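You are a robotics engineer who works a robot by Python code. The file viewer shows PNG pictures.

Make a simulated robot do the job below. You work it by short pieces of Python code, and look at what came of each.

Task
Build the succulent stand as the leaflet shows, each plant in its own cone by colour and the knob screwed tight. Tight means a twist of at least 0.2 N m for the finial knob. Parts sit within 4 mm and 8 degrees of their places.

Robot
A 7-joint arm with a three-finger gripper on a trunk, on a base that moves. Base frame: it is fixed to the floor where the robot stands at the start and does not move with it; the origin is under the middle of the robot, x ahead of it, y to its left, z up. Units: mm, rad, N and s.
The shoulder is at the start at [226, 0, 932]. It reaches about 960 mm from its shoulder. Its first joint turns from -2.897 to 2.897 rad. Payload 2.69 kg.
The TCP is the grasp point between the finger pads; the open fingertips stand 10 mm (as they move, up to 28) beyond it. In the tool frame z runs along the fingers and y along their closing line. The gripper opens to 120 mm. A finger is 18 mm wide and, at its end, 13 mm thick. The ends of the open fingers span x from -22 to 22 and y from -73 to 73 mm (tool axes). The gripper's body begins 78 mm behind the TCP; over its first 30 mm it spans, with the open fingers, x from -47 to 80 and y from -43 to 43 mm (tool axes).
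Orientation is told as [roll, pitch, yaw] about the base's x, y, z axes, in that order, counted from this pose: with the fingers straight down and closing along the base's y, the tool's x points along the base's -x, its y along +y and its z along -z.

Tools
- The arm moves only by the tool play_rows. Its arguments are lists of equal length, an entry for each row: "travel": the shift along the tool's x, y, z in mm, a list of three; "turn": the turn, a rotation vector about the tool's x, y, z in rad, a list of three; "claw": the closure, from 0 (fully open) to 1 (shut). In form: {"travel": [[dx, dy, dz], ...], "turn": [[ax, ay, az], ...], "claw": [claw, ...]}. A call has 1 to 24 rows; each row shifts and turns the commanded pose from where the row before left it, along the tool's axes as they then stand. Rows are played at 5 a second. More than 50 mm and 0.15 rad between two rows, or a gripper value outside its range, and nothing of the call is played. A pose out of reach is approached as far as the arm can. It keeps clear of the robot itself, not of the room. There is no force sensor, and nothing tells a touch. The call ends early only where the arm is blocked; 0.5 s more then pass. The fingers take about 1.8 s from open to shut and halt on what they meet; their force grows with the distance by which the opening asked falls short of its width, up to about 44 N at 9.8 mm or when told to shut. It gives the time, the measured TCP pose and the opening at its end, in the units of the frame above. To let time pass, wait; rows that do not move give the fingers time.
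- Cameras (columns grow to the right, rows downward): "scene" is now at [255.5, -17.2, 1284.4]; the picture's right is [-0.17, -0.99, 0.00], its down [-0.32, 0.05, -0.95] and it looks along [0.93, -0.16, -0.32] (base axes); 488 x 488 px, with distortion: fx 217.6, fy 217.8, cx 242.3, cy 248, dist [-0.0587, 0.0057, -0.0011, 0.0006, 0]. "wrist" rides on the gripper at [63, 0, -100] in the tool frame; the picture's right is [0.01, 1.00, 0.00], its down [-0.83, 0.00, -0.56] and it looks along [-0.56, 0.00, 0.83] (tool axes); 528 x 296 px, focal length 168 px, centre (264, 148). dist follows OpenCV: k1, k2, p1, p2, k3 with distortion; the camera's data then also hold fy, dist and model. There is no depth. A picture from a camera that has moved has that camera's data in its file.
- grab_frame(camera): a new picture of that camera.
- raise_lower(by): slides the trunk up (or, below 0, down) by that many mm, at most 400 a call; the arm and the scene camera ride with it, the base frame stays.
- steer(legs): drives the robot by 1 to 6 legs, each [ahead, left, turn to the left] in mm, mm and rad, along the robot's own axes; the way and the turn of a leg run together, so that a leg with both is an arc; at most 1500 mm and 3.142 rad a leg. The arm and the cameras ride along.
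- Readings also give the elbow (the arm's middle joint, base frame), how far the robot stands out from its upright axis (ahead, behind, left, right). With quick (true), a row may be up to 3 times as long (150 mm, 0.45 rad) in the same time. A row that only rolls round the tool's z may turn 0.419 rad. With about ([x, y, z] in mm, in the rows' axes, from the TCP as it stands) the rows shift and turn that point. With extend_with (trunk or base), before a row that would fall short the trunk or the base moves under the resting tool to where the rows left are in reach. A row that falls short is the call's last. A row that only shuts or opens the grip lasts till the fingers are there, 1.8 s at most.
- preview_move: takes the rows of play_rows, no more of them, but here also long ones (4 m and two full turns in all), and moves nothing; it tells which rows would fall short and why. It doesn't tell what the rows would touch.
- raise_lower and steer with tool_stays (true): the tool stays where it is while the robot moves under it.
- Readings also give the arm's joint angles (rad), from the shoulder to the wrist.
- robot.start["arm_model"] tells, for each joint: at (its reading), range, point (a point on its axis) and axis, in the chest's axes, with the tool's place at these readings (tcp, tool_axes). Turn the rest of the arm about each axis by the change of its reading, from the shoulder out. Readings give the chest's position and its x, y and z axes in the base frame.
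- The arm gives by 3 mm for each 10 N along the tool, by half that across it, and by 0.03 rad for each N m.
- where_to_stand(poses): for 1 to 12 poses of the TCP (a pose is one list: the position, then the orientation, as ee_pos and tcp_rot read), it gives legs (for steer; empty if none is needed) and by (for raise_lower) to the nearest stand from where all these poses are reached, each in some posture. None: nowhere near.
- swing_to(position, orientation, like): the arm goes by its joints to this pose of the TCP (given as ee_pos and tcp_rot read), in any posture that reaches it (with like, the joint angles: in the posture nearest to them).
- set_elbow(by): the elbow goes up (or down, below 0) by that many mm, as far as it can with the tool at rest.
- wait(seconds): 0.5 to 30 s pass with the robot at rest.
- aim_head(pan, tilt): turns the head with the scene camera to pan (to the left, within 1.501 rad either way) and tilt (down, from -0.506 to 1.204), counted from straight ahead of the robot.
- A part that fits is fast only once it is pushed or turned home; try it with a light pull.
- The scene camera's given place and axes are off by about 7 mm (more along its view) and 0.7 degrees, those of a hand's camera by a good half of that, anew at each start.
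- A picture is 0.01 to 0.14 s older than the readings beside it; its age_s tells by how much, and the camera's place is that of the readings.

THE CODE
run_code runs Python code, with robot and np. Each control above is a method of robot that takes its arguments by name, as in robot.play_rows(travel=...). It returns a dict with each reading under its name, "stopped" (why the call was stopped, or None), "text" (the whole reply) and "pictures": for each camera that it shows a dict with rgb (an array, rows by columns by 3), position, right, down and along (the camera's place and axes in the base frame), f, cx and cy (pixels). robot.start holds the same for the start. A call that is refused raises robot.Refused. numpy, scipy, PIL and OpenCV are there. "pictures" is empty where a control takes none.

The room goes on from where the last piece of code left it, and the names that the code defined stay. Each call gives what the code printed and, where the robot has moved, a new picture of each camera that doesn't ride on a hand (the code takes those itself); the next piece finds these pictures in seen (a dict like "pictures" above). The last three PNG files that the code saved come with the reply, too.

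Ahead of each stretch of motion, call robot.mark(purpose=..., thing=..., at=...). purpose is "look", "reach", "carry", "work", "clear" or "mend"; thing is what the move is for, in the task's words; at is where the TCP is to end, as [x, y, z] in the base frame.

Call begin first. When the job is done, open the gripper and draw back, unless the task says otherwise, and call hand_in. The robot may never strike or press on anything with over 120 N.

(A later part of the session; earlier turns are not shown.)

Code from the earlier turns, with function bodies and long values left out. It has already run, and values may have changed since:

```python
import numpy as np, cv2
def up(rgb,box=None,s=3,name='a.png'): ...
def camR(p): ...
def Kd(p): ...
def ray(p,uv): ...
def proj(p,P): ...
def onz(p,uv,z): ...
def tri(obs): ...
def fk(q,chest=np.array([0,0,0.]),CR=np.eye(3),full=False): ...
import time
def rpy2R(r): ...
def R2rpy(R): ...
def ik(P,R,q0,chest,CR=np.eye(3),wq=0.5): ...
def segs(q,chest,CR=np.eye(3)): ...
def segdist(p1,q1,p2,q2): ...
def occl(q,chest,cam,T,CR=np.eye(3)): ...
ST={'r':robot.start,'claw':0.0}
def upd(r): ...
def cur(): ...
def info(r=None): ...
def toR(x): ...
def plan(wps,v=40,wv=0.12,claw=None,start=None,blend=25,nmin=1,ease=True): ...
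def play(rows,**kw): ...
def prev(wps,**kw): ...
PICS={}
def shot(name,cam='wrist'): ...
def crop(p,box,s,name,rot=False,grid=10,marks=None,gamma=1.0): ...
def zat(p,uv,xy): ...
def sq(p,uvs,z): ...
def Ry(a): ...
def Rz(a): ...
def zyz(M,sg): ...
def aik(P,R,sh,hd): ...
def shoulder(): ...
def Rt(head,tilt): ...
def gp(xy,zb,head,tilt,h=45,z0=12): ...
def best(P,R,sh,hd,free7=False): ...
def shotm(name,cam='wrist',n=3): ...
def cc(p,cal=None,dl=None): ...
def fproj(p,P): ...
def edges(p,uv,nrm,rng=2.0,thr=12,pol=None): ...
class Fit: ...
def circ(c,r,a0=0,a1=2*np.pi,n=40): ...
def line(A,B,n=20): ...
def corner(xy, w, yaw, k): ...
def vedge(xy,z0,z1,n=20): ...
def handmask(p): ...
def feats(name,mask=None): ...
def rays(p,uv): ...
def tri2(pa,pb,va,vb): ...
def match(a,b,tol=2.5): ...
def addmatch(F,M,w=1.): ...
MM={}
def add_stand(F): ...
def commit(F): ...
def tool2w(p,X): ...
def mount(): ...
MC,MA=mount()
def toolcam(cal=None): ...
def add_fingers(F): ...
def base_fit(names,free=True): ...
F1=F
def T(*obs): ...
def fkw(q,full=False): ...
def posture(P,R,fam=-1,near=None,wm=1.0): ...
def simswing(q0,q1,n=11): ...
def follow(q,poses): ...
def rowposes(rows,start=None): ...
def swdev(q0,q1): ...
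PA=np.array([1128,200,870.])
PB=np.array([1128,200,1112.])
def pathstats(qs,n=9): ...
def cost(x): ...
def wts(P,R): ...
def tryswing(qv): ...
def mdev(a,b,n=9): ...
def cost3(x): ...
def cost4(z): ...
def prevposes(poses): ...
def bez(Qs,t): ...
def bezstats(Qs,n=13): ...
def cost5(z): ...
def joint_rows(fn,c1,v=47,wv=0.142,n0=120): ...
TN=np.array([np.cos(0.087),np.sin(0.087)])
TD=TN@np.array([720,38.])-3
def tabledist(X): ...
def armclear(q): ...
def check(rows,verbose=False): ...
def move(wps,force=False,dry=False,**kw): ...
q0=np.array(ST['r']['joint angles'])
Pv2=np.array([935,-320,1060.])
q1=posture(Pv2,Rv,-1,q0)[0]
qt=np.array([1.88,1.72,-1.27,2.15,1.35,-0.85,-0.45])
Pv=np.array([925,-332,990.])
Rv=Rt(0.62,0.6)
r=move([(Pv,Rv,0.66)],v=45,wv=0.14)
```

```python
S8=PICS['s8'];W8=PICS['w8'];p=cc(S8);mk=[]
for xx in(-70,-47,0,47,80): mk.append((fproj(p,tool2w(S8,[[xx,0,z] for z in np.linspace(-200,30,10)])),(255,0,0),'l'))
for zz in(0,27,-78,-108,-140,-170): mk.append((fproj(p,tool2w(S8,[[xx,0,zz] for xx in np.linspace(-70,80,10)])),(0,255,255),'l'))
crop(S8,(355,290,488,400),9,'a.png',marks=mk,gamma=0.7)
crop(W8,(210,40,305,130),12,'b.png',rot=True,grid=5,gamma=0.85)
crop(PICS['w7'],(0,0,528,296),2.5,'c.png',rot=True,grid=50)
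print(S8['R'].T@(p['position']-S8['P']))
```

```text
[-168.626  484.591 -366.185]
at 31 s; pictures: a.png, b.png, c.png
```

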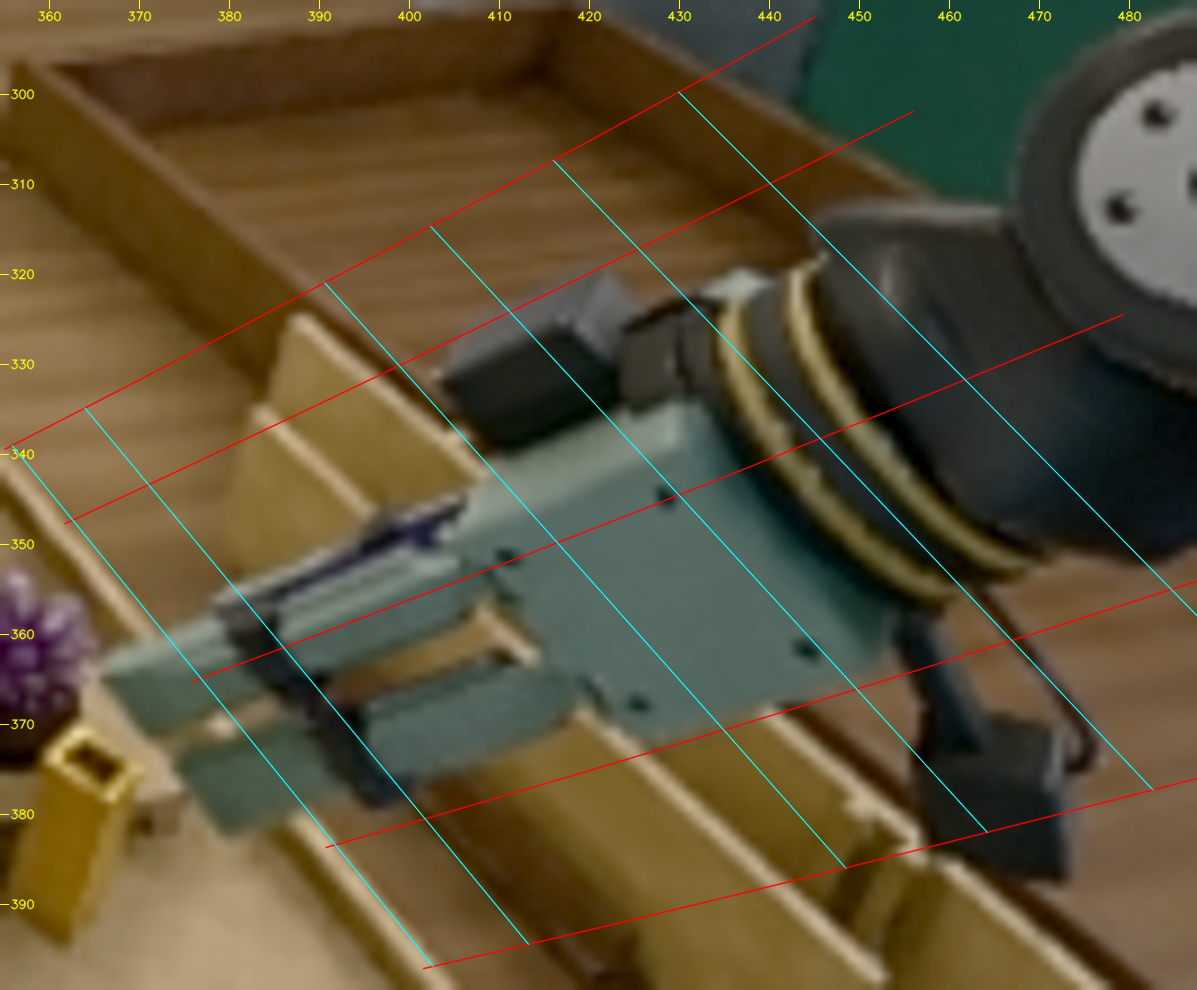

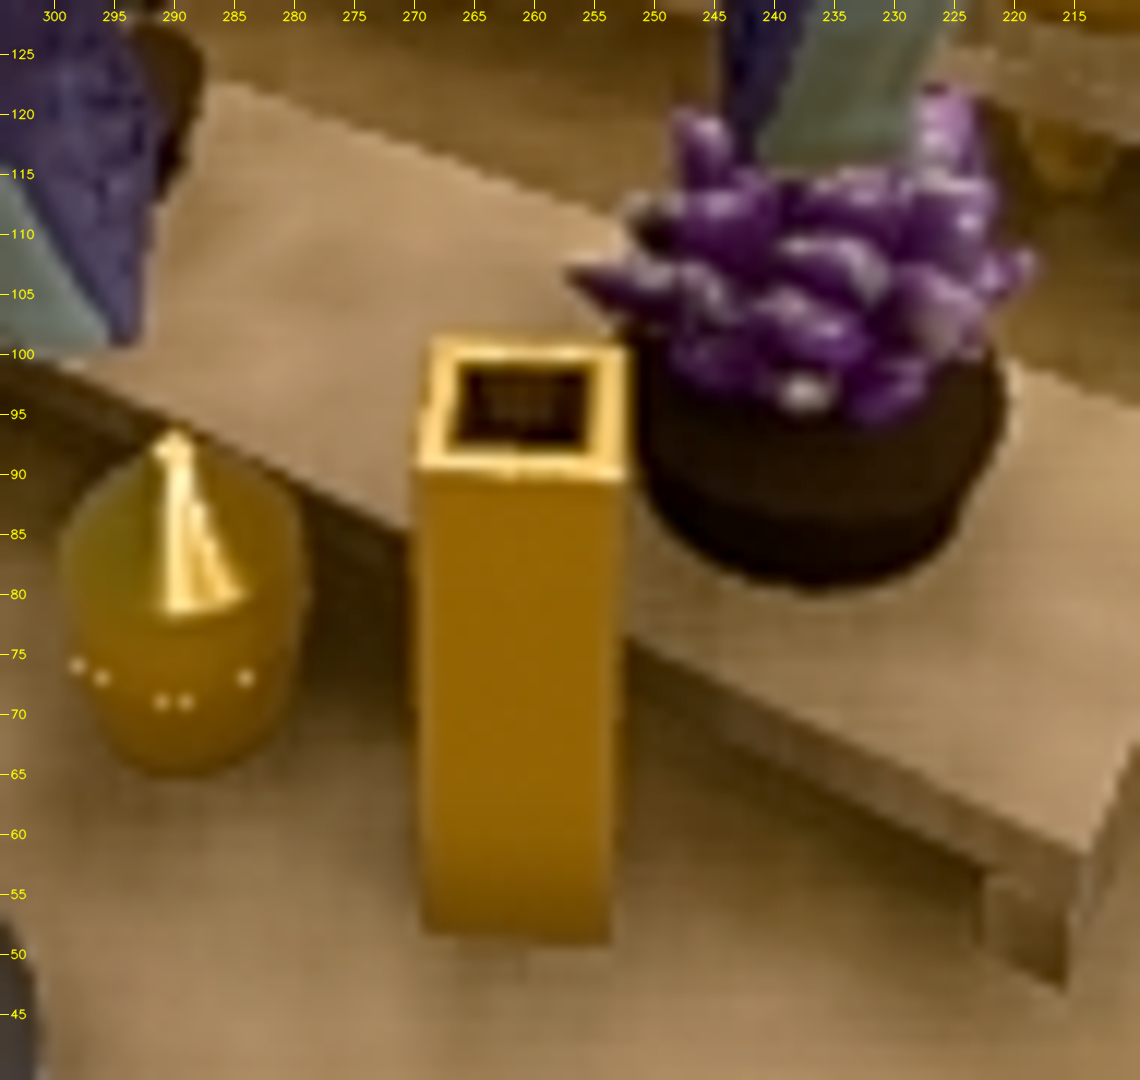

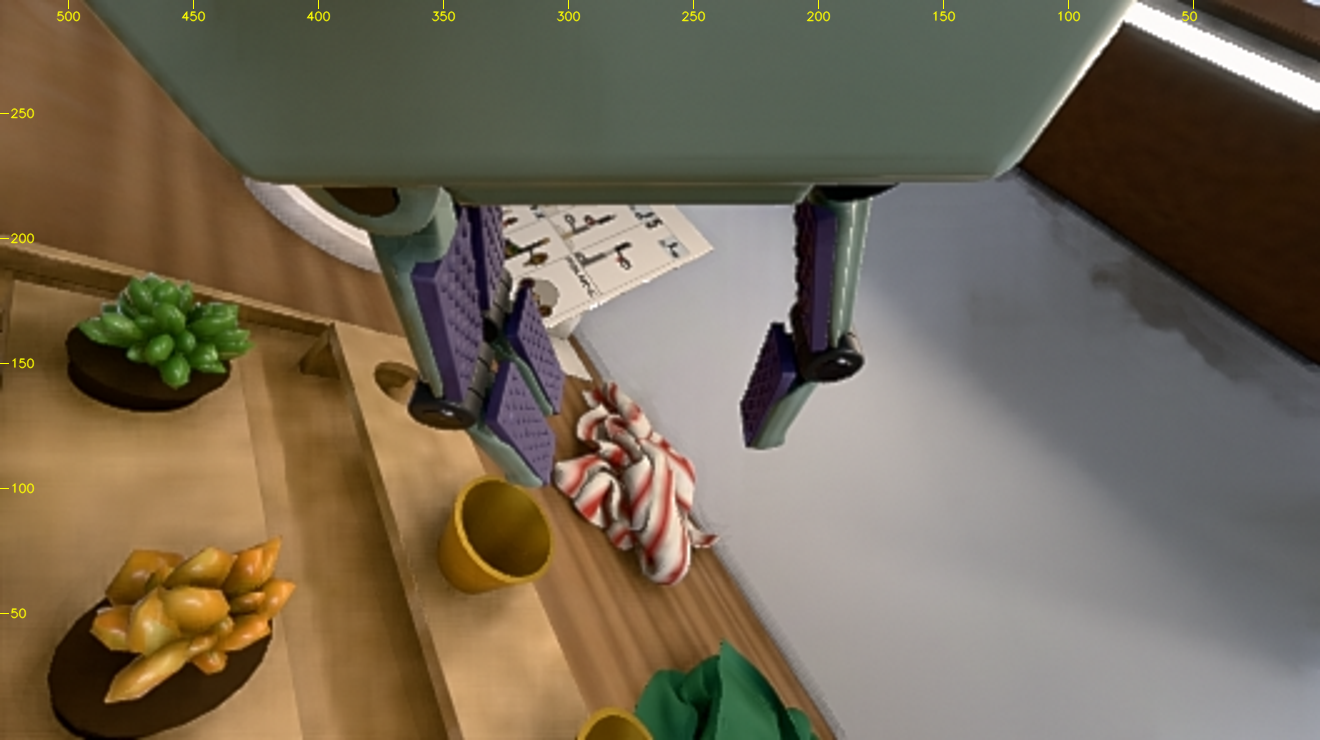

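```python
def sqedge(key,wkey,zf,k,inner=0,n=8,m=0.15):
    def fn(par,p):
        c=par[key];w=par[wkey][inner];z=zf(par)
        A=np.r_[corner(c,w,c[2],k),z];B=np.r_[corner(c,w,c[2],(k+1)%4),z]; return line(A+(B-A)*m,B-(B-A)*m,n)
    return fn
def sil(key,wkey,side,z0,z1,n=12):
    """silhouette vertical edge of a square bar, side=+1 left / -1 right as seen"""
    def fn(par,p):
        c=par[key];C=np.array([corner(c,par[wkey][0],c[2],k) for k in range(4)]);d=C-p['position'][:2];d0=c[:2]-p['position'][:2]
        a=side*np.arctan2(d0[0]*d[:,1]-d0[1]*d[:,0],d@d0); return vedge(C[np.argmax(a)],z0(par) if callable(z0) else z0,z1(par) if callable(z1) else z1,n)
    return fn
def ringc(key,inner,top,half,n=24,span=1.2):
    """half: 'far' or 'near' as seen from the camera"""
    def fn(par,p):
        c=par[key];a=np.arctan2(*(c[:2]-p['position'][:2])[::-1])+(0 if half=='far' else np.pi)
        return circ([c[0],c[1],par['zt'][0]+(par['ring'][2] if top else 0)],par['ring'][inner],a-span,a+span,n)
    return fn
names=['w1','w2','w3','w4','w8','s0','s2','s3','s4','s8']
F=base_fit(names); add_stand(F); add_fingers(F)
for k in('post','pw','disc','ztop'): F.par[k]=F1.par[k].copy()
F.add('zt',[855.5]);F.add('sp',[955.2,-314.6,0.62]);F.add('sw',[18.5,12.5]);F.add('sph',[60.]);F.add('rB',[887.3,-276.9]);F.add('rC',[867.9,-98.6]);F.add('rA',[810,-152.5]);F.add('ring',[27.5,22.5,10.]);F.add('c1',[927.5,-191.4,926.3]);F.add('cr',[30.5])
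zt=lambda par:par['zt'][0]; zs=lambda par:par['zt'][0]+par['sph'][0]
for k in range(4):
    F.curve('w8',sqedge('sp','sw',zs,k),rng=1.3,w=0.7); F.curve('w8',sqedge('sp','sw',zs,k,1),rng=1.3,w=0.7)
F.curve('w8',sqedge('sp','sw',zt,0))
for n in('w8','s2','s8','w2'):
    for sd in(1,-1): F.curve(n,sil('sp','sw',sd,862,895 if n!='w8' else 905),rng=1.3,w=0.8 if n=='w8' else 0.5)
for n,rs in(('w8',('rB','rC')),('s8',('rA','rB','rC')),('w2',('rA','rB','rC')),('s2',('rB',))):
    for r_ in rs:
        for inner,top,half in((0,1,'far'),(0,0,'near'),(1,0,'far'),(1,1,'near')): F.curve(n,ringc(r_,inner,top,half,12,1.1 if inner==0 else 0.9),rng=1.3,w=0.6,thr=18)
for n in('s8','w2'): F.curve(n,lambda par,p:circ(par['c1'],par['cr'][0],0,6.2,24),rng=1.0,w=0.4,pol=None)
for k,M in MM.items(): addmatch(F,M,0.5 if len(M['e'])>100 else 0.6)
t=time.time();F.solve((1.5,1),keys=['cal_wrist','cal_scene','post','pw','disc','ztop','zt','sp','sw','sph','rA','rB','rC','ring','c1','cr','dl_w8','dl_s8','dl_w3','dl_w4','dl_w2']);print(time.time()-t)
F.draw('w8',(240,0,440,110),7,'a.png');F.draw('s8',(270,365,380,488),9,'b.png')
```

```text
cal_wrist [ -3.871   4.28  -11.944   4.41    0.607   6.847] +- [0.456 0.538 1.002 1.415 1.154 0.733]
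cal_scene [-3.083  2.609  2.855 -4.993  0.628 -1.576] +- [1.467 1.537 1.273 1.991 1.647 1.444]
post [1127.398  199.674    0.324] +- [1.172 0.55  0.013]
pw [11.201] +- [0.098]
disc [ 79.645 873.248] +- [0.191 1.082]
ztop [1097.865 1111.913] +- [0.938 0.971]
zt [857.521] +- [0.812]
sp [ 956.553 -313.886    0.559] +- [0.881 0.72  0.016]
sw [18.968 13.314] +- [0.186 0.324]
sph [58.359] +- [0.412]
rA [ 811.189 -153.177] +- [0.935 0.746]
rB [ 888.286 -275.657] +- [0.887 0.708]
rC [869.355 -97.693] +- [0.905 0.721]
ring [25.227 21.202  9.94 ] +- [0.213 0.216 0.559]
c1 [ 928.37  -188.742  927.838] +- [2.017 1.85  2.435]
cr [29.25] +- [0.457]
dl_w8 [ 0.21  -0.366 -0.13   0.528  0.139 -0.117] +- [0.385 0.372 0.376 0.777 0.78  0.766]
dl_s8 [-0.061 -0.059  0.024  0.15  -0.049  0.122] +- [0.363 0.372 0.376 0.657 0.697 0.732]
dl_w3 [-0.384  0.15   0.306 -0.198 -0.219  0.873] +- [0.34  0.327 0.339 0.668 0.739 0.651]
dl_w4 [ 0.217 -0.092 -0.366  0.45   0.168  0.121] +- [0.35  0.336 0.349 0.668 0.751 0.67 ]
dl_w2 [ 0.116  0.432  0.061 -0.645  0.276 -0.831] +- [0.361 0.373 0.376 0.716 0.681 0.708]
res [('w3', 30, -0.06, 0.07), ('w3', 25, 0.02, 0.04), ('w4', 25, 0.11, 0.15), ('w4', 23, -0.03, 0.08), ('w2', 40, -0.06, 0.07), ('s3', 40, -0.06, 0.1), ('s4', 40, 0.06, 0.09), ('w3', 33, 0.03, 0.13), ('w3', 39, 0.08, 0.19), ('w4', 29, 0.02, 0.16), ('w4', 26, 0.01, 0.13), ('w4', 14, -0.03, 0.15), ('w4', 4, -0.02, 0.36), ('w8', 8, -0.02, 0.14), ('w8', 8, -0.18, 0.18), ('w8', 8, 0.19, 0.19), ('w8', 8, 0.08, 0.12), ('w8', 8, 0.06, 0.11), ('w8', 8, -0.23, 0.23), ('w8', 4, 0.31, 0.31), ('w8', 11, 0.0, 0.05), ('w8', 10, 0.02, 0.07), ('s2', 11, -0.12, 0.12), ('s2', 7, -0.25, 0.25), ('s8', 11, -0.05, 0.05), ('s8', 4, -0.33, 0.33), ('w2', 12, 0.01, 0.14), ('w2', 12, -0.24, 0.24), ('w8', 9, -0.73, 0.8), ('w8',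 4, 0.17, 0.28), ('w8', 11, 0.29, 0.29), ('w8', 12, -0.18, 0.29), ('w8', 12, -0.54, 0.54), ('w8', 7, 0.48, 0.48), ('w8', 12, 0.12, 0.14), ('w8', 11, -0.31, 0.31), ('s8', 10, -0.92, 0.92), ('s8', 11, 0.28, 0.28), ('s8', 10, 0.48, 0.48), ('s8', 12, -0.36, 0.38), ('s8', 12, -0.56, 0.56), ('s8', 12, 0.38, 0.38), ('s8', 12, 0.38, 0.38), ('s8', 12, -0.37, 0.37), ('s8', 12, -0.18, 0.73), ('s8', 12, 0.42, 0.44), ('s8', 12, 0.37, 0.37), ('s8', 12, -0.14, 0.15), ('w2', 11, -0.47, 0.47), ('w2', 12, 0.44, 0.44), ('w2', 12, 0.28, 0.28), ('w2', 12, -0.39, 0.39), ('w2', 12, -0.29, 0.29), ('w2', 12, 0.41, 0.41), ('w2', 12, 0.23, 0.23), ('w2', 12, -0.49, 0.49), ('w2', 12, -0.28, 0.34), ('w2', 12, 0.44, 0.44), ('w2', 12, 0.13, 0.13), ('w2', 12, -0.41, 0.41), ('s2', 12, -0.67, 0.67), ('s2', 12, 0.27, 0.27), ('s2', 12, 0.49, 0.49), ('s2', 12, -0.39, 0.39), ('s8', 24, 0.14, 0.34), ('w2', 21, 0.17, 0.31)]
pts [('w3', [0.3, -0.1]), ('w4', [-0.1, 0.1]), ('w4', [0.3, 0.0]), ('w3', [0.1, 0.0])]
62.15481662750244
at 31 s; pictures: a.png, b.png
```

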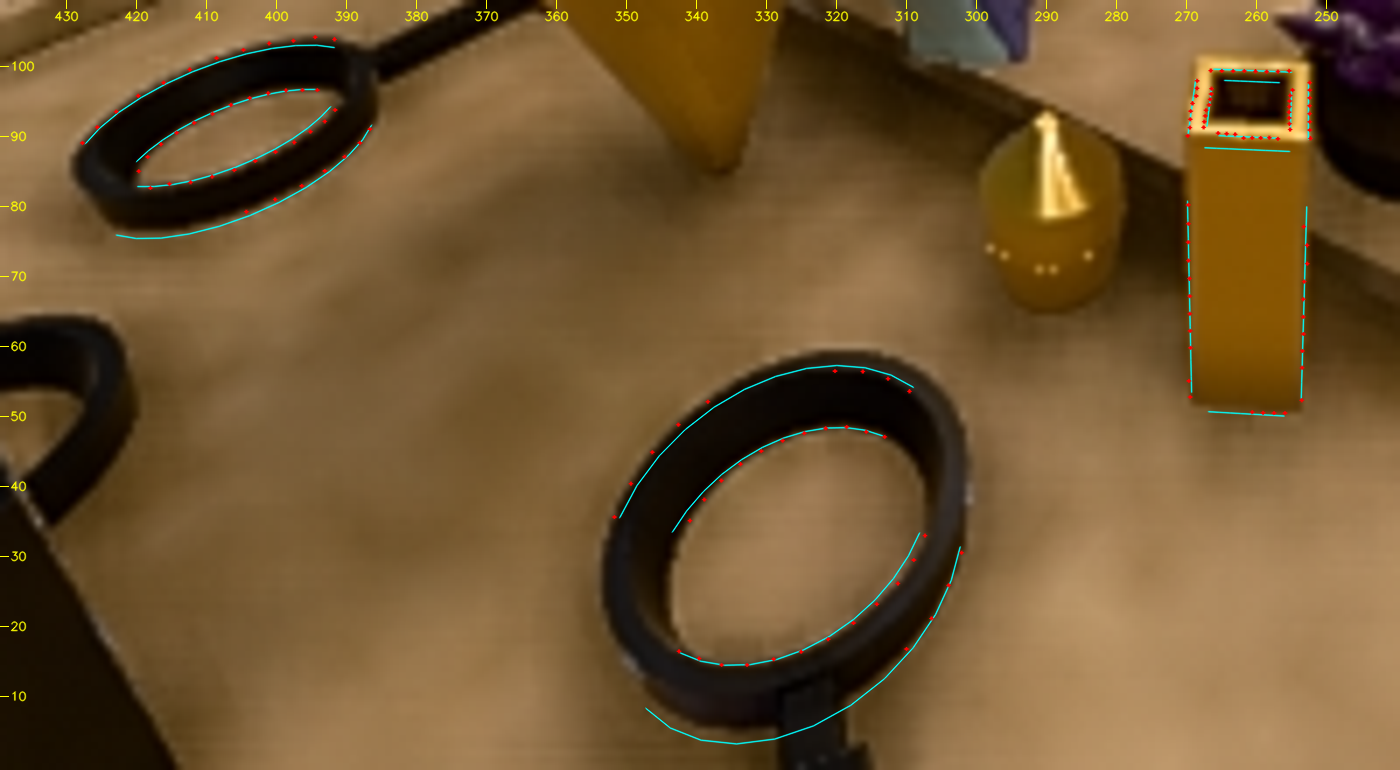

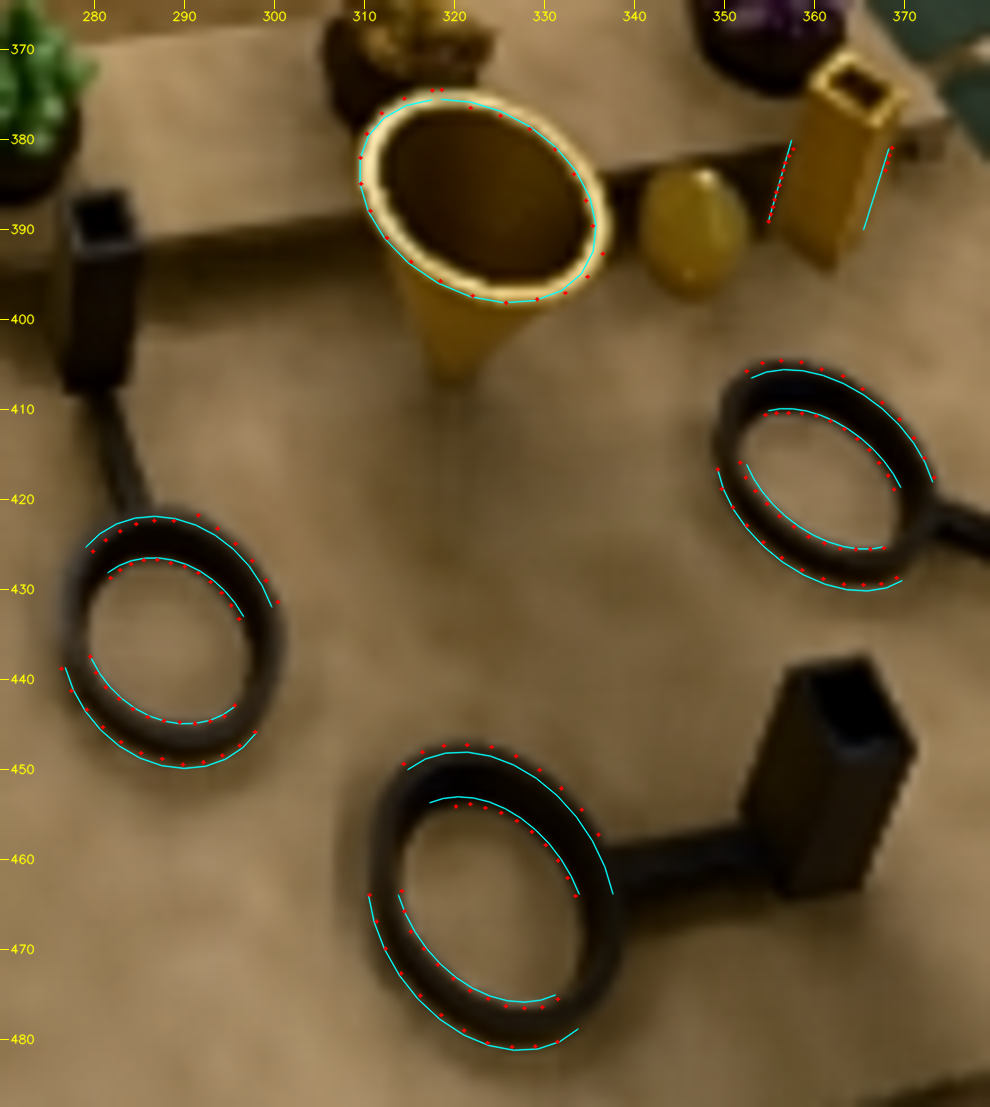

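```python
def ringc(key,inner,top,half,n=24,span=1.2):
    def fn(par,p):
        c=par[key];a=np.arctan2(*(c[:2]-p['position'][:2])[::-1])+(0 if half=='far' else np.pi)
        return circ([c[0],c[1],par['zt'][0]+(par['ring'][2] if top else 0)],par['ring'][inner]+(par['ring'][3] if top else 0),a-span,a+span,n)
    return fn
F2=F
F=base_fit(names); add_stand(F); add_fingers(F)
for k in('post','pw','disc','ztop'): F.par[k]=F2.par[k].copy()
F.add('zt',[857.]);F.add('sp',[956.5,-314,0.58]);F.add('sw',[18.8,12.6]);F.add('sph',[60.]);F.add('rB',F2.par['rB']);F.add('rC',F2.par['rC']);F.add('rA',F2.par['rA']);F.add('ring',[24,19.7,8.,3.])
for k,uv in enumerate([(270,90.5),(252.3,89.6),(252.3,100.4),(268.5,101.3)]): F.point('w8',(lambda k:lambda par:np.r_[corner(par['sp'],par['sw'][0],par['sp'][2],k),zs(par)])(k),uv,1.2)
for k,uv in enumerate([(267.2,92.2),(255.7,91.7),(255.2,98.8),(266.2,99.3)]): F.point('w8',(lambda k:lambda par:np.r_[corner(par['sp'],par['sw'][1],par['sp'][2],k),zs(par)])(k),uv,1.2)
for k,uv in enumerate([(269.2,51.8),(253.7,50.7)]): F.point('w8',(lambda k:lambda par:np.r_[corner(par['sp'],par['sw'][0],par['sp'][2],k),zt(par)])(k),uv,1.)
for n,uv in(('s2',(303.7,382.6)),('s4',(365.3,374.7)),('w2',(71.7,145))): F.point(n,lambda par:np.r_[par['sp'][:2],zs(par)],uv,1.)
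for n in('w8','s2','s8','w2'):
    for sd in(1,-1): F.curve(n,sil('sp','sw',sd,862,895 if n!='w8' else 905,8),rng=1.3,w=0.8 if n=='w8' else 0.5)
for n,rs in(('w8',('rB','rC')),('s8',('rA','rB','rC')),('w2',('rA','rB','rC')),('s2',('rB',))):
    for r_ in rs:
        for inner,top,half in((0,1,'far'),(1,0,'far'),(1,1,'near')): F.curve(n,ringc(r_,inner,top,half,10,1.2 if inner==0 else 0.7),rng=1.3,w=0.6,thr=18)
for k,M in MM.items(): addmatch(F,M,0.5 if len(M['e'])>100 else 0.6)
t=time.time();F.solve((1.5,1),keys=['cal_wrist','cal_scene','post','pw','disc','ztop','zt','sp','sw','sph','rA','rB','rC','ring','dl_w8','dl_s8','dl_w3','dl_w4','dl_w2']);print(time.time()-t)
F.draw('w8',(240,0,440,110),7,'a.png')
print(W8['R'].T@(W8['position']-W8['P']),MC)
```

```text
cal_wrist [ -3.925   4.184 -11.789   3.362   1.214   6.672] +- [0.456 0.537 1.004 1.406 1.169 0.74 ]
cal_scene [-4.03   2.472  2.778 -4.484  0.986 -2.277] +- [1.532 1.533 1.278 1.997 1.718 1.451]
post [1127.621  199.891    0.325] +- [1.175 0.555 0.013]
pw [11.198] +- [0.097]
disc [ 79.606 873.627] +- [0.192 1.083]
ztop [1097.998 1112.044] +- [0.939 0.973]
zt [858.976] +- [0.903]
sp [ 956.776 -313.666    0.555] +- [0.889 0.726 0.012]
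sw [19.028 12.528] +- [0.208 0.355]
sph [59.114] +- [0.487]
rA [ 811.73  -153.357] +- [0.96  0.777]
rB [ 889.67  -274.857] +- [0.904 0.719]
rC [870.66  -97.305] +- [0.935 0.765]
ring [22.144 18.663  8.778  4.109] +- [1.121 0.481 0.629 0.769]
dl_w8 [ 0.214 -0.415 -0.211  0.383  0.174 -0.018] +- [0.386 0.37  0.378 0.779 0.781 0.766]
dl_s8 [-0.113  0.055 -0.008 -0.086 -0.282  0.134] +- [0.365 0.372 0.377 0.659 0.701 0.733]
dl_w3 [-0.337  0.196  0.337 -0.212 -0.12   0.961] +- [0.341 0.327 0.34  0.669 0.74  0.651]
dl_w4 [ 0.271 -0.046 -0.388  0.502  0.137 -0.019] +- [0.35  0.335 0.349 0.669 0.751 0.671]
dl_w2 [ 0.044  0.434  0.146 -0.594  0.205 -0.89 ] +- [0.362 0.373 0.377 0.717 0.682 0.709]
res [('w3', 30, -0.06, 0.07), ('w3', 25, 0.03, 0.05), ('w4', 25, 0.09, 0.15), ('w4', 23, -0.01, 0.08), ('w2', 40, -0.06, 0.08), ('s3', 40, -0.06, 0.1), ('s4', 40, 0.04, 0.09), ('w3', 33, 0.05, 0.13), ('w3', 39, 0.1, 0.19), ('w4', 29, 0.01, 0.14), ('w4', 26, 0.01, 0.11), ('w4', 14, -0.05, 0.14), ('w4', 4, -0.05, 0.39), ('w8', 7, -0.04, 0.06), ('w8', 6, -0.02, 0.1), ('s2', 7, 0.02, 0.04), ('s2', 5, -0.01, 0.07), ('s8', 7, 0.05, 0.07), ('s8', 4, -0.16, 0.16), ('w2', 7, 0.1, 0.18), ('w2', 8, -0.09, 0.09), ('w8', 10, -0.09, 0.09), ('w8', 10, 0.07, 0.1), ('w8', 9, 0.03, 0.03), ('w8', 10, -0.04, 0.06), ('w8', 10, 0.02, 0.05), ('w8', 10, -0.02, 0.04), ('s8', 8, -0.07, 0.07), ('s8', 10, 0.02, 0.1), ('s8', 10, 0.03, 0.05), ('s8', 10, -0.0, 0.08), ('s8', 10, -0.04, 0.07), ('s8', 10, -0.04, 0.08), ('s8', 6, -0.01, 0.17), ('s8', 10, 0.0, 0.04), ('s8', 10, 0.05, 0.08), ('w2', 10, 0.1, 0.17), ('w2', 10, -0.16, 0.19), ('w2', 10, -0.09, 0.1), ('w2', 9, 0.15, 0.17), ('w2', 10, -0.08, 0.08), ('w2', 10, -0.09, 0.09), ('w2', 10, 0.16, 0.16), ('w2', 10, -0.22, 0.22), ('w2', 10, -0.1, 0.1), ('s2', 10, 0.13, 0.14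), ('s2', 10, -0.03, 0.08), ('s2', 10, 0.01, 0.06)]
pts [('w3', [0.3, -0.1]), ('w4', [-0.1, 0.1]), ('w4', [0.3, 0.0]), ('w3', [0.1, 0.0]), ('w8', [0.1, -0.3]), ('w8', [0.3, -0.2]), ('w8', [0.1, 0.3]), ('w8', [-0.0, 0.0]), ('w8', [-0.3, -0.1]), ('w8', [-0.2, -0.1]), ('w8', [0.1, 0.2]), ('w8', [-0.2, 0.1]), ('w8', [0.1, -0.1]), ('w8', [-0.0, 0.1]), ('s2', [0.1, -0.1]), ('s4', [0.4, -0.3]), ('w2', [0.1, -0.2])]
43.88384771347046
[ 61.516   0.855 -99.846] [ 64.333   0.513 -99.928]
at 31 s; pictures: a.png
```

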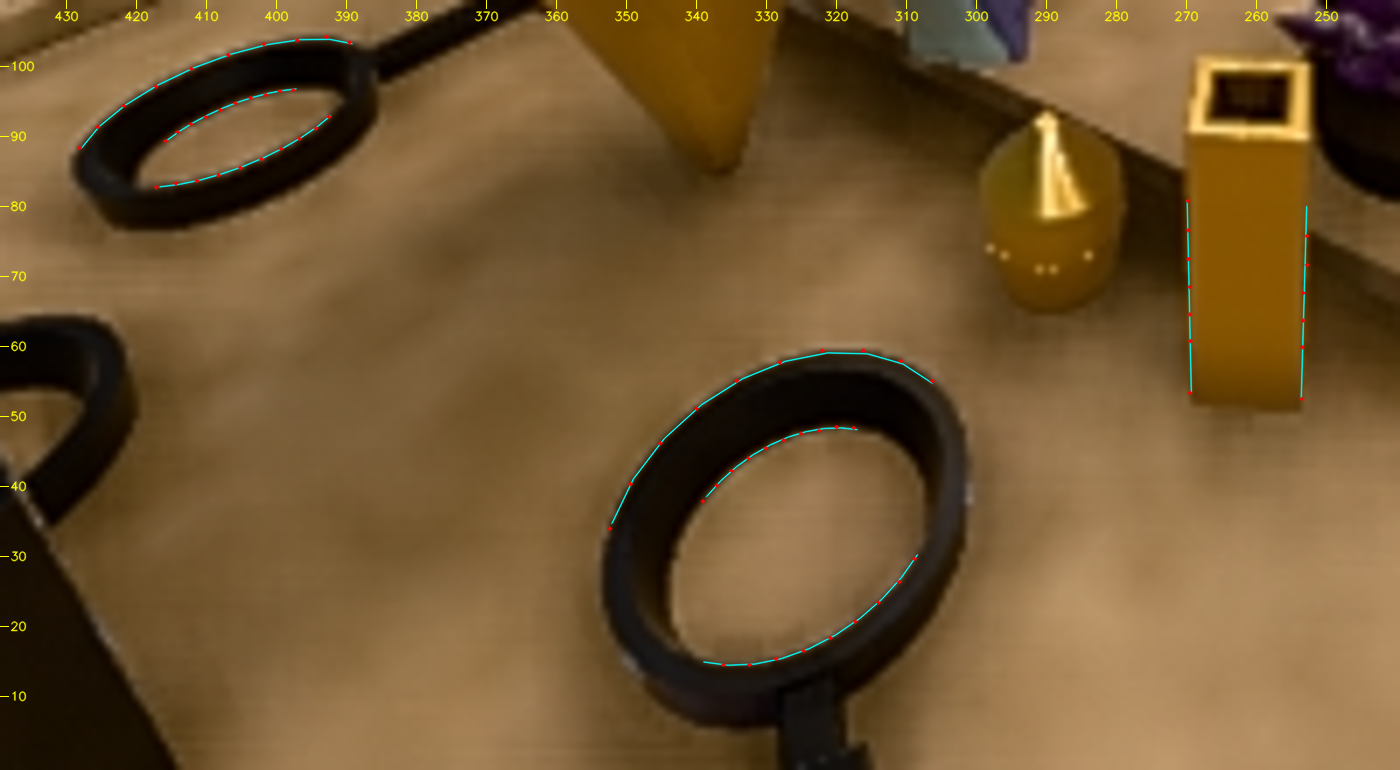

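```python
commit(F); F3=F
MC,MA=mount(); print(MC)
def camtool(p):
    C=camR(p);U,_,Vt=np.linalg.svd(C);C=U@Vt; R=C.T@MA; return np.array(p['position'])-R@MC,R
def cur():
    if ST.get('pose_for') is not ST['r']:
        ST['pose']=camtool(robot.grab_frame(camera='wrist')['pictures']['wrist']); ST['pose_for']=ST['r']
    return ST['pose']
def show(): P,R=cur(); print('tool by camera',P.round(1),R2rpy(R).round(4))
show()
TILT=0.66
Pg,Rg=gp((956.8,-313.7),858.5,0.555,TILT,45,17); print(Pg)
robot.mark(purpose='reach',thing='spacer',at=Pg.tolist())
r=move([(Pg-38*Rg[:,2]+[0,0,12],Rg,0.742),(Pg,Rg)],v=22)
if r:
    show(); p=shotm('w9'); crop(p,(180,60,350,225),7,'a.png',rot=True,gamma=0.8)
    p=shotm('s9','scene'); crop(p,(320,320,450,440),8,'b.png',gamma=0.8)
```

```text
[ 63.55    0.594 -99.829]
tool by camera [ 924.  -329.9  990.8] [ 0.    -0.595  0.623]
[ 947.941 -319.192  916.93 ]
rows 5 clear table/post/wall [ 93. 564. 647.] min elbow z 1019.0 end q [ 1.97  1.49 -1.34  1.76  1.95 -1.29 -0.68] err 0.0
{'stopped': None, 'time_s': 32.3, 'ee_pos': [947.5, -319.0, 913.2], 'tcp_rot': [-0.004, -0.664, 0.548], 'width': 31.1, 'joint angles': [1.969, 1.491, -1.347, 1.77, 1.943, -1.278, -0.679], 'elbow': [479.4, -316.8, 1016.1], 'chest position': [456.1, 25.4, 1039.1], 'robot x, y, heading': [327.2, 12.8, 0.089]}
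tool by camera [ 947.7 -319.9  914.7] [-0.001 -0.665  0.549]
at 32 s; pictures: scene, a.png, b.png
```

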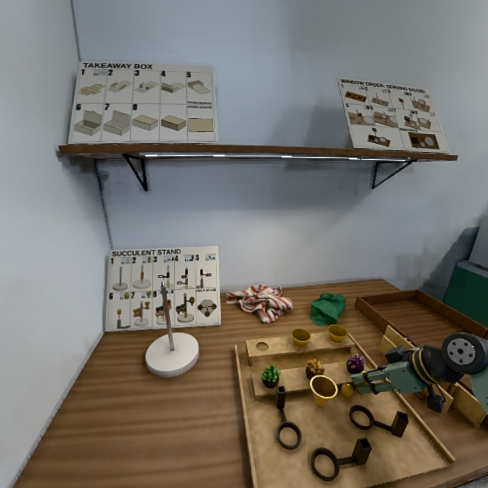

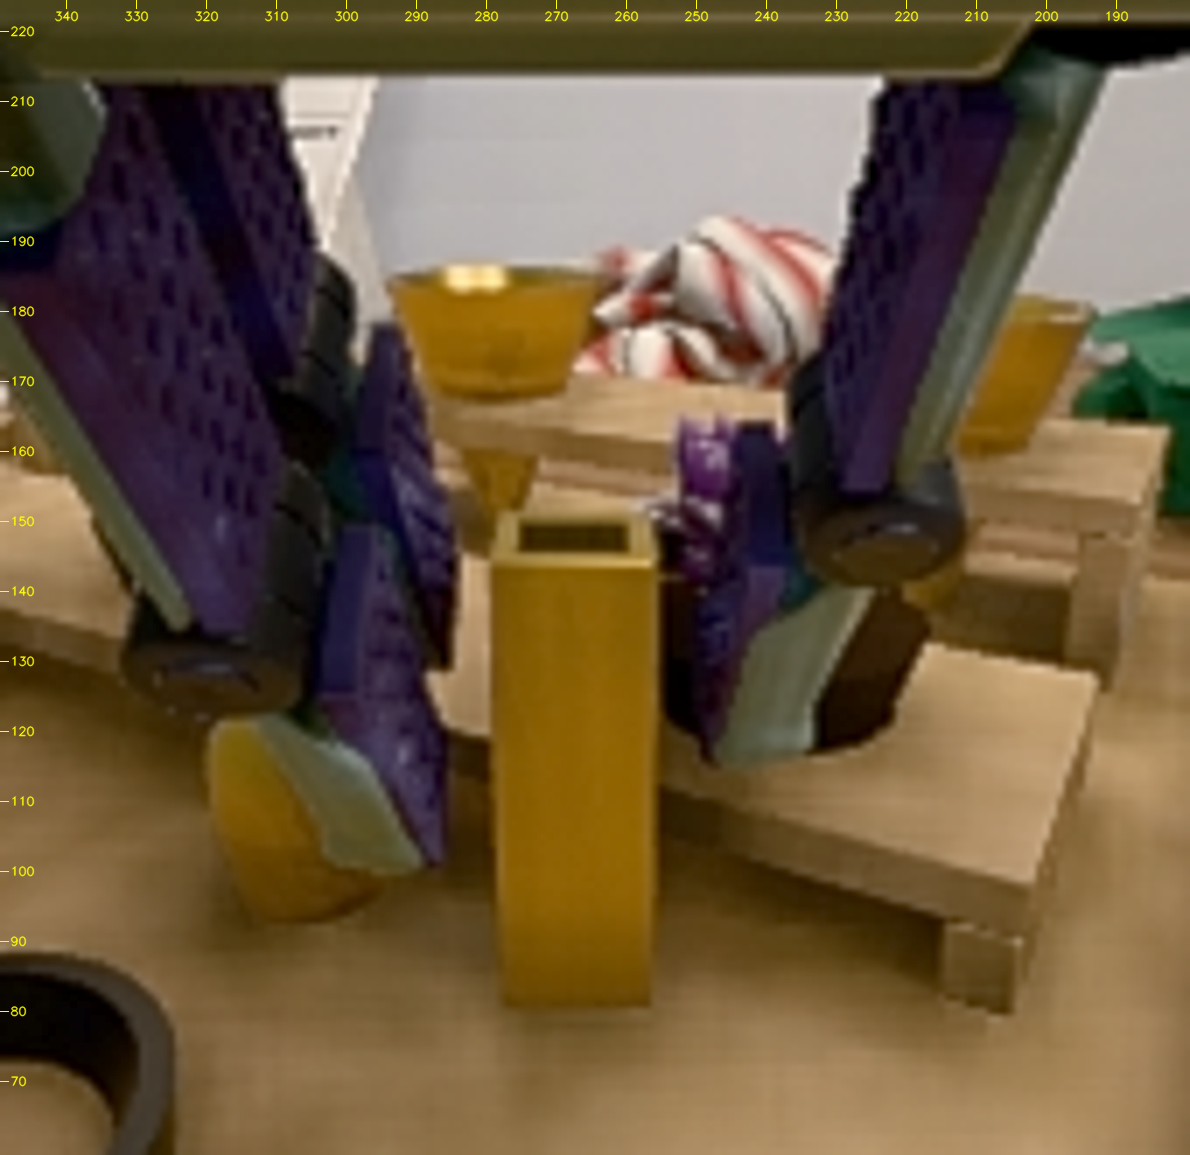

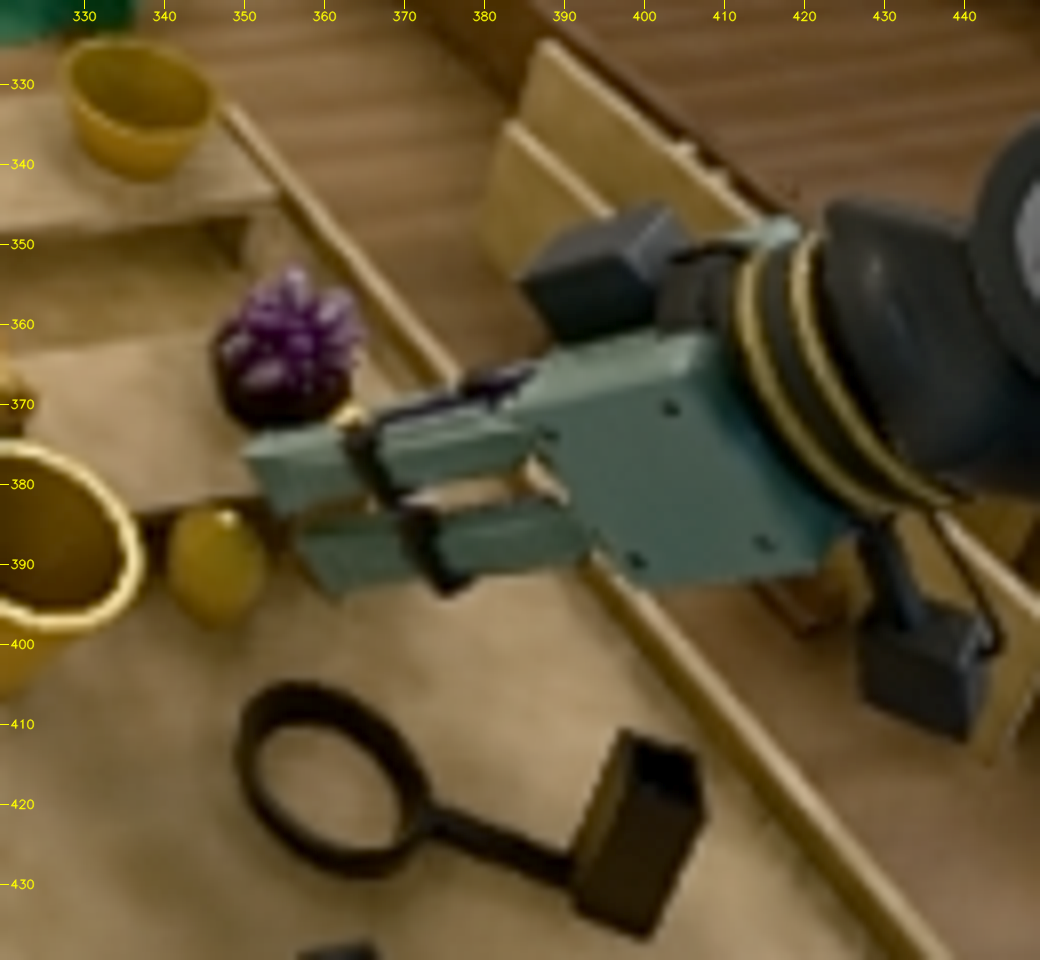

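```python
def grip(c):
    r=play(dict(travel=[[0,0,0]],turn=[[0,0,0]],claw=[c])); info(); return r
grip(0.93); show()
p=shotm('w10'); crop(p,(220,65,320,190),9,'a.png',rot=True,gamma=0.8,grid=5)
crop(PICS['w9'],(220,65,320,190),9,'b.png',rot=True,gamma=0.8,grid=5)
```

```text
{'stopped': None, 'time_s': 33.2, 'ee_pos': [947.6, -318.9, 913.3], 'tcp_rot': [-0.002, -0.664, 0.548], 'width': 19.2, 'joint angles': [1.969, 1.491, -1.346, 1.77, 1.943, -1.278, -0.679], 'elbow': [479.4, -316.8, 1016.1], 'chest position': [456.2, 25.4, 1039.1], 'robot x, y, heading': [327.2, 12.8, 0.089]}
tool by camera [ 947.8 -319.9  914.7] [ 0.    -0.665  0.548]
at 33 s; pictures: scene, a.png, b.png
```

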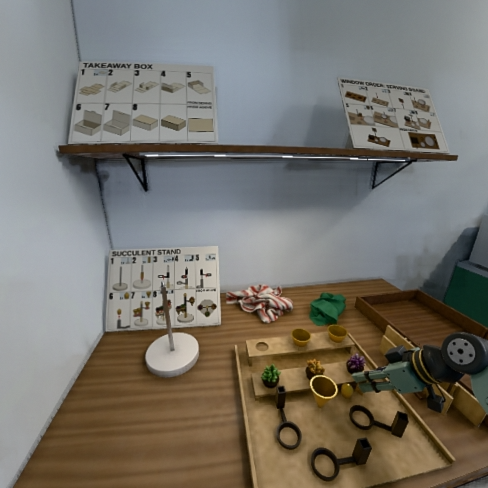

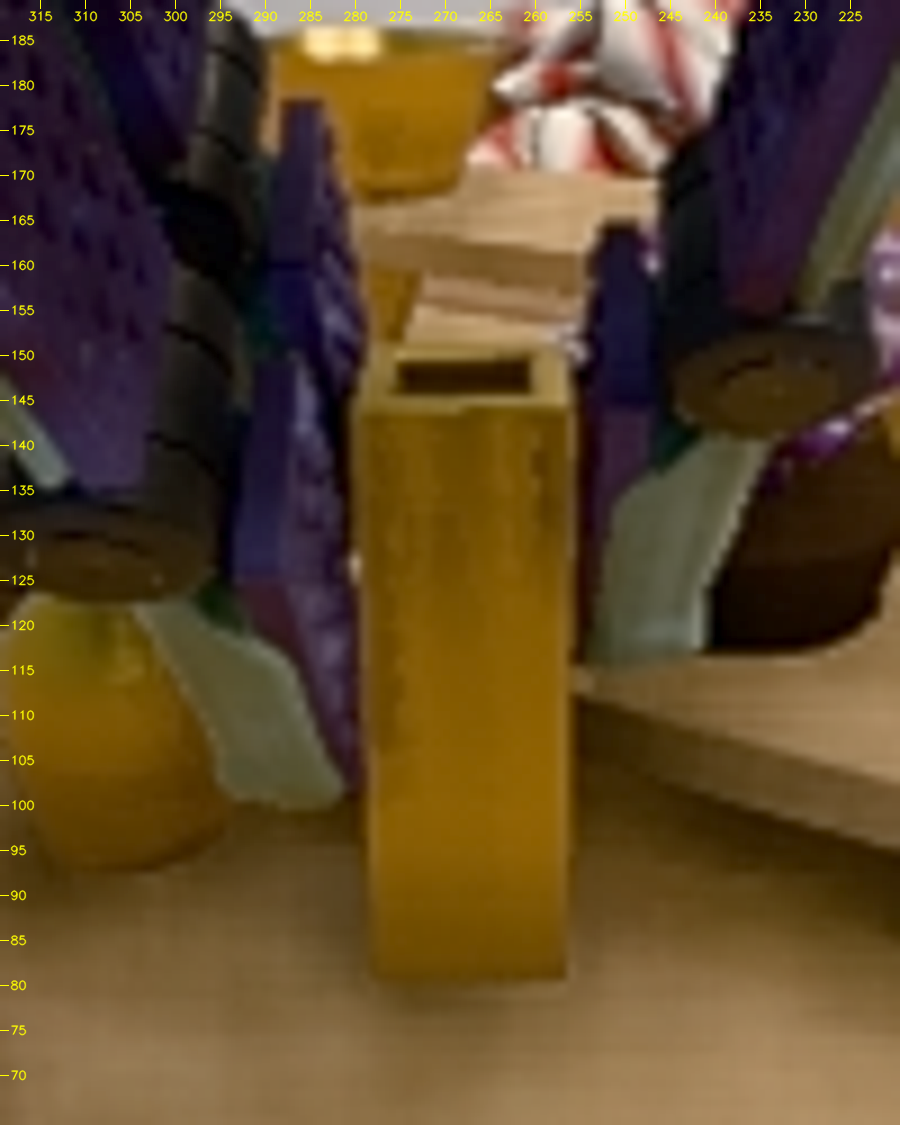

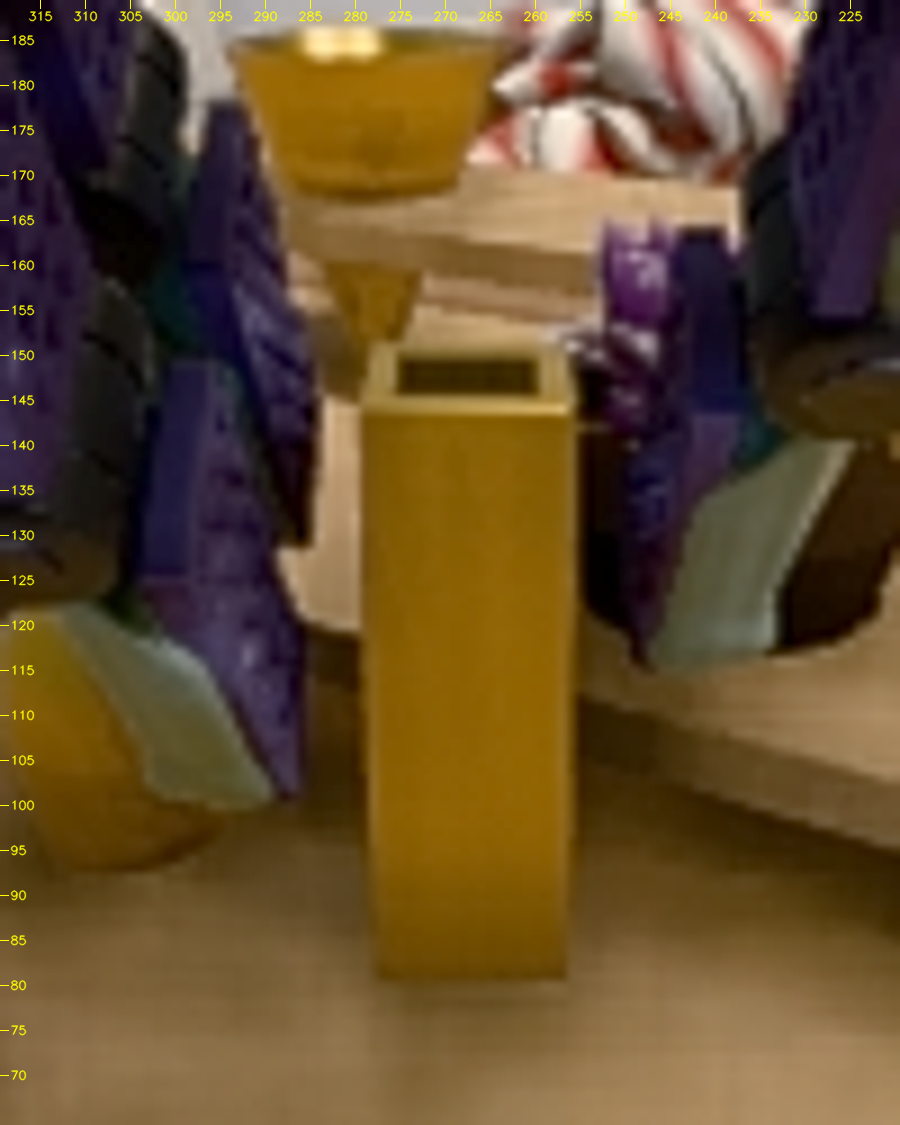

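```python
def quick(names,ref=None):
    F=Fit()
    for n in names:
        F.add('dl_'+n,np.zeros(6),[.35,.35,.35,.7,.7,.7] if n!=ref else 1e-3)
    return F
F=quick(['w8','w9','s8'],ref='w9')
F.add('zt',[858.9]);F.add('sp',F3.par['sp']);F.add('sw',[19,12.6]);F.add('sph',[59.5])
for k,uv in enumerate([(270,90.5),(252.3,89.6),(252.3,100.4),(268.5,101.3)]): F.point('w8',(lambda k:lambda par:np.r_[corner(par['sp'],par['sw'][0],par['sp'][2],k),zs(par)])(k),uv,0.7)
for k in range(4):
    F.curve('w8',sqedge('sp','sw',zs,k,1),rng=1.0,w=0.7)
for k in(0,2): F.curve('w8',sqedge('sp','sw',zs,k),rng=1.0,w=0.7)
for k in range(4): F.curve('w9',sqedge('sp','sw',zs,k,1),rng=1.0,w=0.7)
for k in(0,2): F.curve('w9',sqedge('sp','sw',zs,k),rng=1.0,w=0.7)
for n in('w8','w9'):
    F.curve(n,sqedge('sp','sw',zt,0),rng=1.3)
    for sd in(1,-1): F.curve(n,sil('sp','sw',sd,862,912,16),rng=1.3)
M=match('w8','w9'); print(len(M['e']),np.median(M['e'])); addmatch(F,M,0.5)
F.solve((1.5,1,1)); F.draw('w9',(235,70,300,165),12,'a.png')
def inhand(name,xy,yaw,z):
    P,R=camtool(PICS[name]); return R.T@(np.r_[xy[:2],z]-P),R.T@Rz(yaw)
HB,HR=inhand('w9',F.par['sp'],F.par['sp'][2],F.par['zt'][0]); print(HB,HR)
```

```text
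26 0.17997509363375003
dl_w8 [-0.377 -0.28  -0.345  0.356 -0.247 -0.188] +- [0.16  0.328 0.312 0.671 0.631 0.678]
dl_w9 [ 0.  0.  0. -0.  0.  0.] +- [0.001 0.001 0.001 0.001 0.001 0.001]
dl_s8 [-0.  0. -0.  0. -0. -0.] +- [0.35 0.35 0.35 0.7  0.7  0.7 ]
zt [856.849] +- [0.751]
sp [ 958.343 -313.474    0.552] +- [0.8   0.521 0.01 ]
sw [19.305 13.176] +- [0.158 0.201]
sph [60.203] +- [0.433]
res [('w8', 8, 0.09, 0.1), ('w8', 8, 0.12, 0.18), ('w8', 8, 0.03, 0.06), ('w8', 8, -0.03, 0.06), ('w8', 8, 0.16, 0.16), ('w8', 8, 0.61, 0.61), ('w9', 8, 0.46, 0.46), ('w9', 8, -0.01, 0.02), ('w9', 8, -0.05, 0.23), ('w9', 8, -0.07, 0.08), ('w9', 8, -0.26, 0.26), ('w9', 5, 0.69, 0.69), ('w8', 8, 0.1, 0.22), ('w8', 14, -0.05, 0.11), ('w8', 13, 0.02, 0.09), ('w9', 3, -0.11, 0.11), ('w9', 13, 0.03, 0.13), ('w9', 14, -0.1, 0.21)]
pts [('w8', [0.1, -0.3]), ('w8', [0.2, -0.3]), ('w8', [0.0, 0.2]), ('w8', [-0.1, 0.1])]
[25.917  0.024 53.206] [[-0.787  0.002 -0.617]
 [ 0.004  1.    -0.001]
 [ 0.617 -0.003 -0.787]]
at 33 s; pictures: a.png
```

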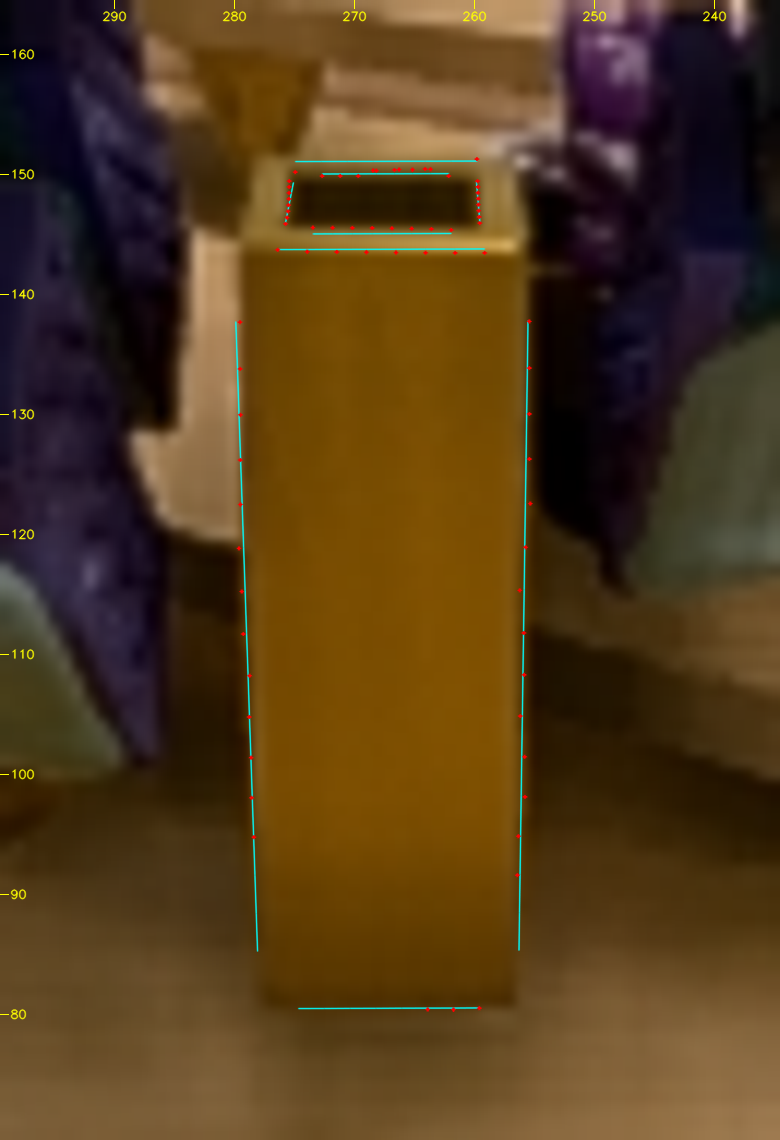

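```python
F.sig['sph'][:]=0.12;F.p0['sph'][:]=60.;F.solve((1,),keys=['zt','sp','sw','sph'])
HB,HR=inhand('w9',F.par['sp'],F.par['sp'][2],F.par['zt'][0]); print(HB)
POST=np.array([1127.6,199.9,0.325])
def over(zb,fw=0,lf=0,post=None,dyaw=0):
    post=POST if post is None else post
    R=Rz(post[2]+dyaw)@HR.T; d=Rz(post[2])@np.array([fw,lf,0]); return np.r_[post[:2],zb]+d-R@HB,R
P,R=cur(); Pa,Ra=over(1128,-10,-85); print(Pa)
robot.mark(purpose='carry',thing='spacer',at=over(873.5)[0].tolist())
r=move([(P+[-4,-3,50],R),(P+[5,40,130],Rt(0.5,TILT)),((Pa[0]-25,Pa[1]-110,1165),Rt(0.38,TILT)),(Pa,Ra)],v=42)
if r:
    show(); p=shotm('w11'); crop(p,(200,0,460,200),5,'a.png',rot=True,gamma=0.9)
    p=shotm('s11','scene')
```

```text
zt [857.146] +- [0.292]
sp [ 958.064 -313.653    0.553] +- [0.452 0.294 0.01 ]
sw [19.273 13.14 ] +- [0.128 0.188]
sph [60.014] +- [0.116]
res [('w8', 8, 0.1, 0.12), ('w8', 8, 0.13, 0.18), ('w8', 8, 0.01, 0.06), ('w8', 8, -0.05, 0.06), ('w8', 8, 0.2, 0.2), ('w8', 8, 0.6, 0.6), ('w9', 8, 0.47, 0.47), ('w9', 8, -0.01, 0.02), ('w9', 8, -0.02, 0.23), ('w9', 8, -0.07, 0.07), ('w9', 8, -0.26, 0.26), ('w9', 5, 0.72, 0.72), ('w8', 8, 0.07, 0.23), ('w8', 15, -0.04, 0.09), ('w8', 13, 0.04, 0.11), ('w9', 3, -0.14, 0.14), ('w9', 13, 0.02, 0.13), ('w9', 14, -0.09, 0.21)]
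pts [('w8', [0.1, -0.3]), ('w8', [0.2, -0.3]), ('w8', [0.0, 0.2]), ('w8', [-0.1, 0.0])]
[25.995  0.017 52.768]
[1133.792  112.364 1185.569]
rows 16 clear table/post/wall [111. 174. 280.] min elbow z 1029.0 end q [ 1.01  2.16 -1.21  1.6   1.85 -1.29  0.56] err 0.0
{'stopped': None, 'time_s': 36.9, 'ee_pos': [1135.6, 113.4, 1186.7], 'tcp_rot': [0.001, -0.662, 0.317], 'width': 19.2, 'joint angles': [0.881, 1.937, -1.019, 1.588, 1.595, -1.539, 0.6], 'elbow': [808.4, -176.1, 1186.3], 'chest position': [456.4, 25.4, 1039.0], 'robot x, y, heading': [327.2, 12.8, 0.089]}
tool by camera [1135.2  115.1 1185.8] [ 0.002 -0.662  0.317]
at 37 s; pictures: scene, a.png
```

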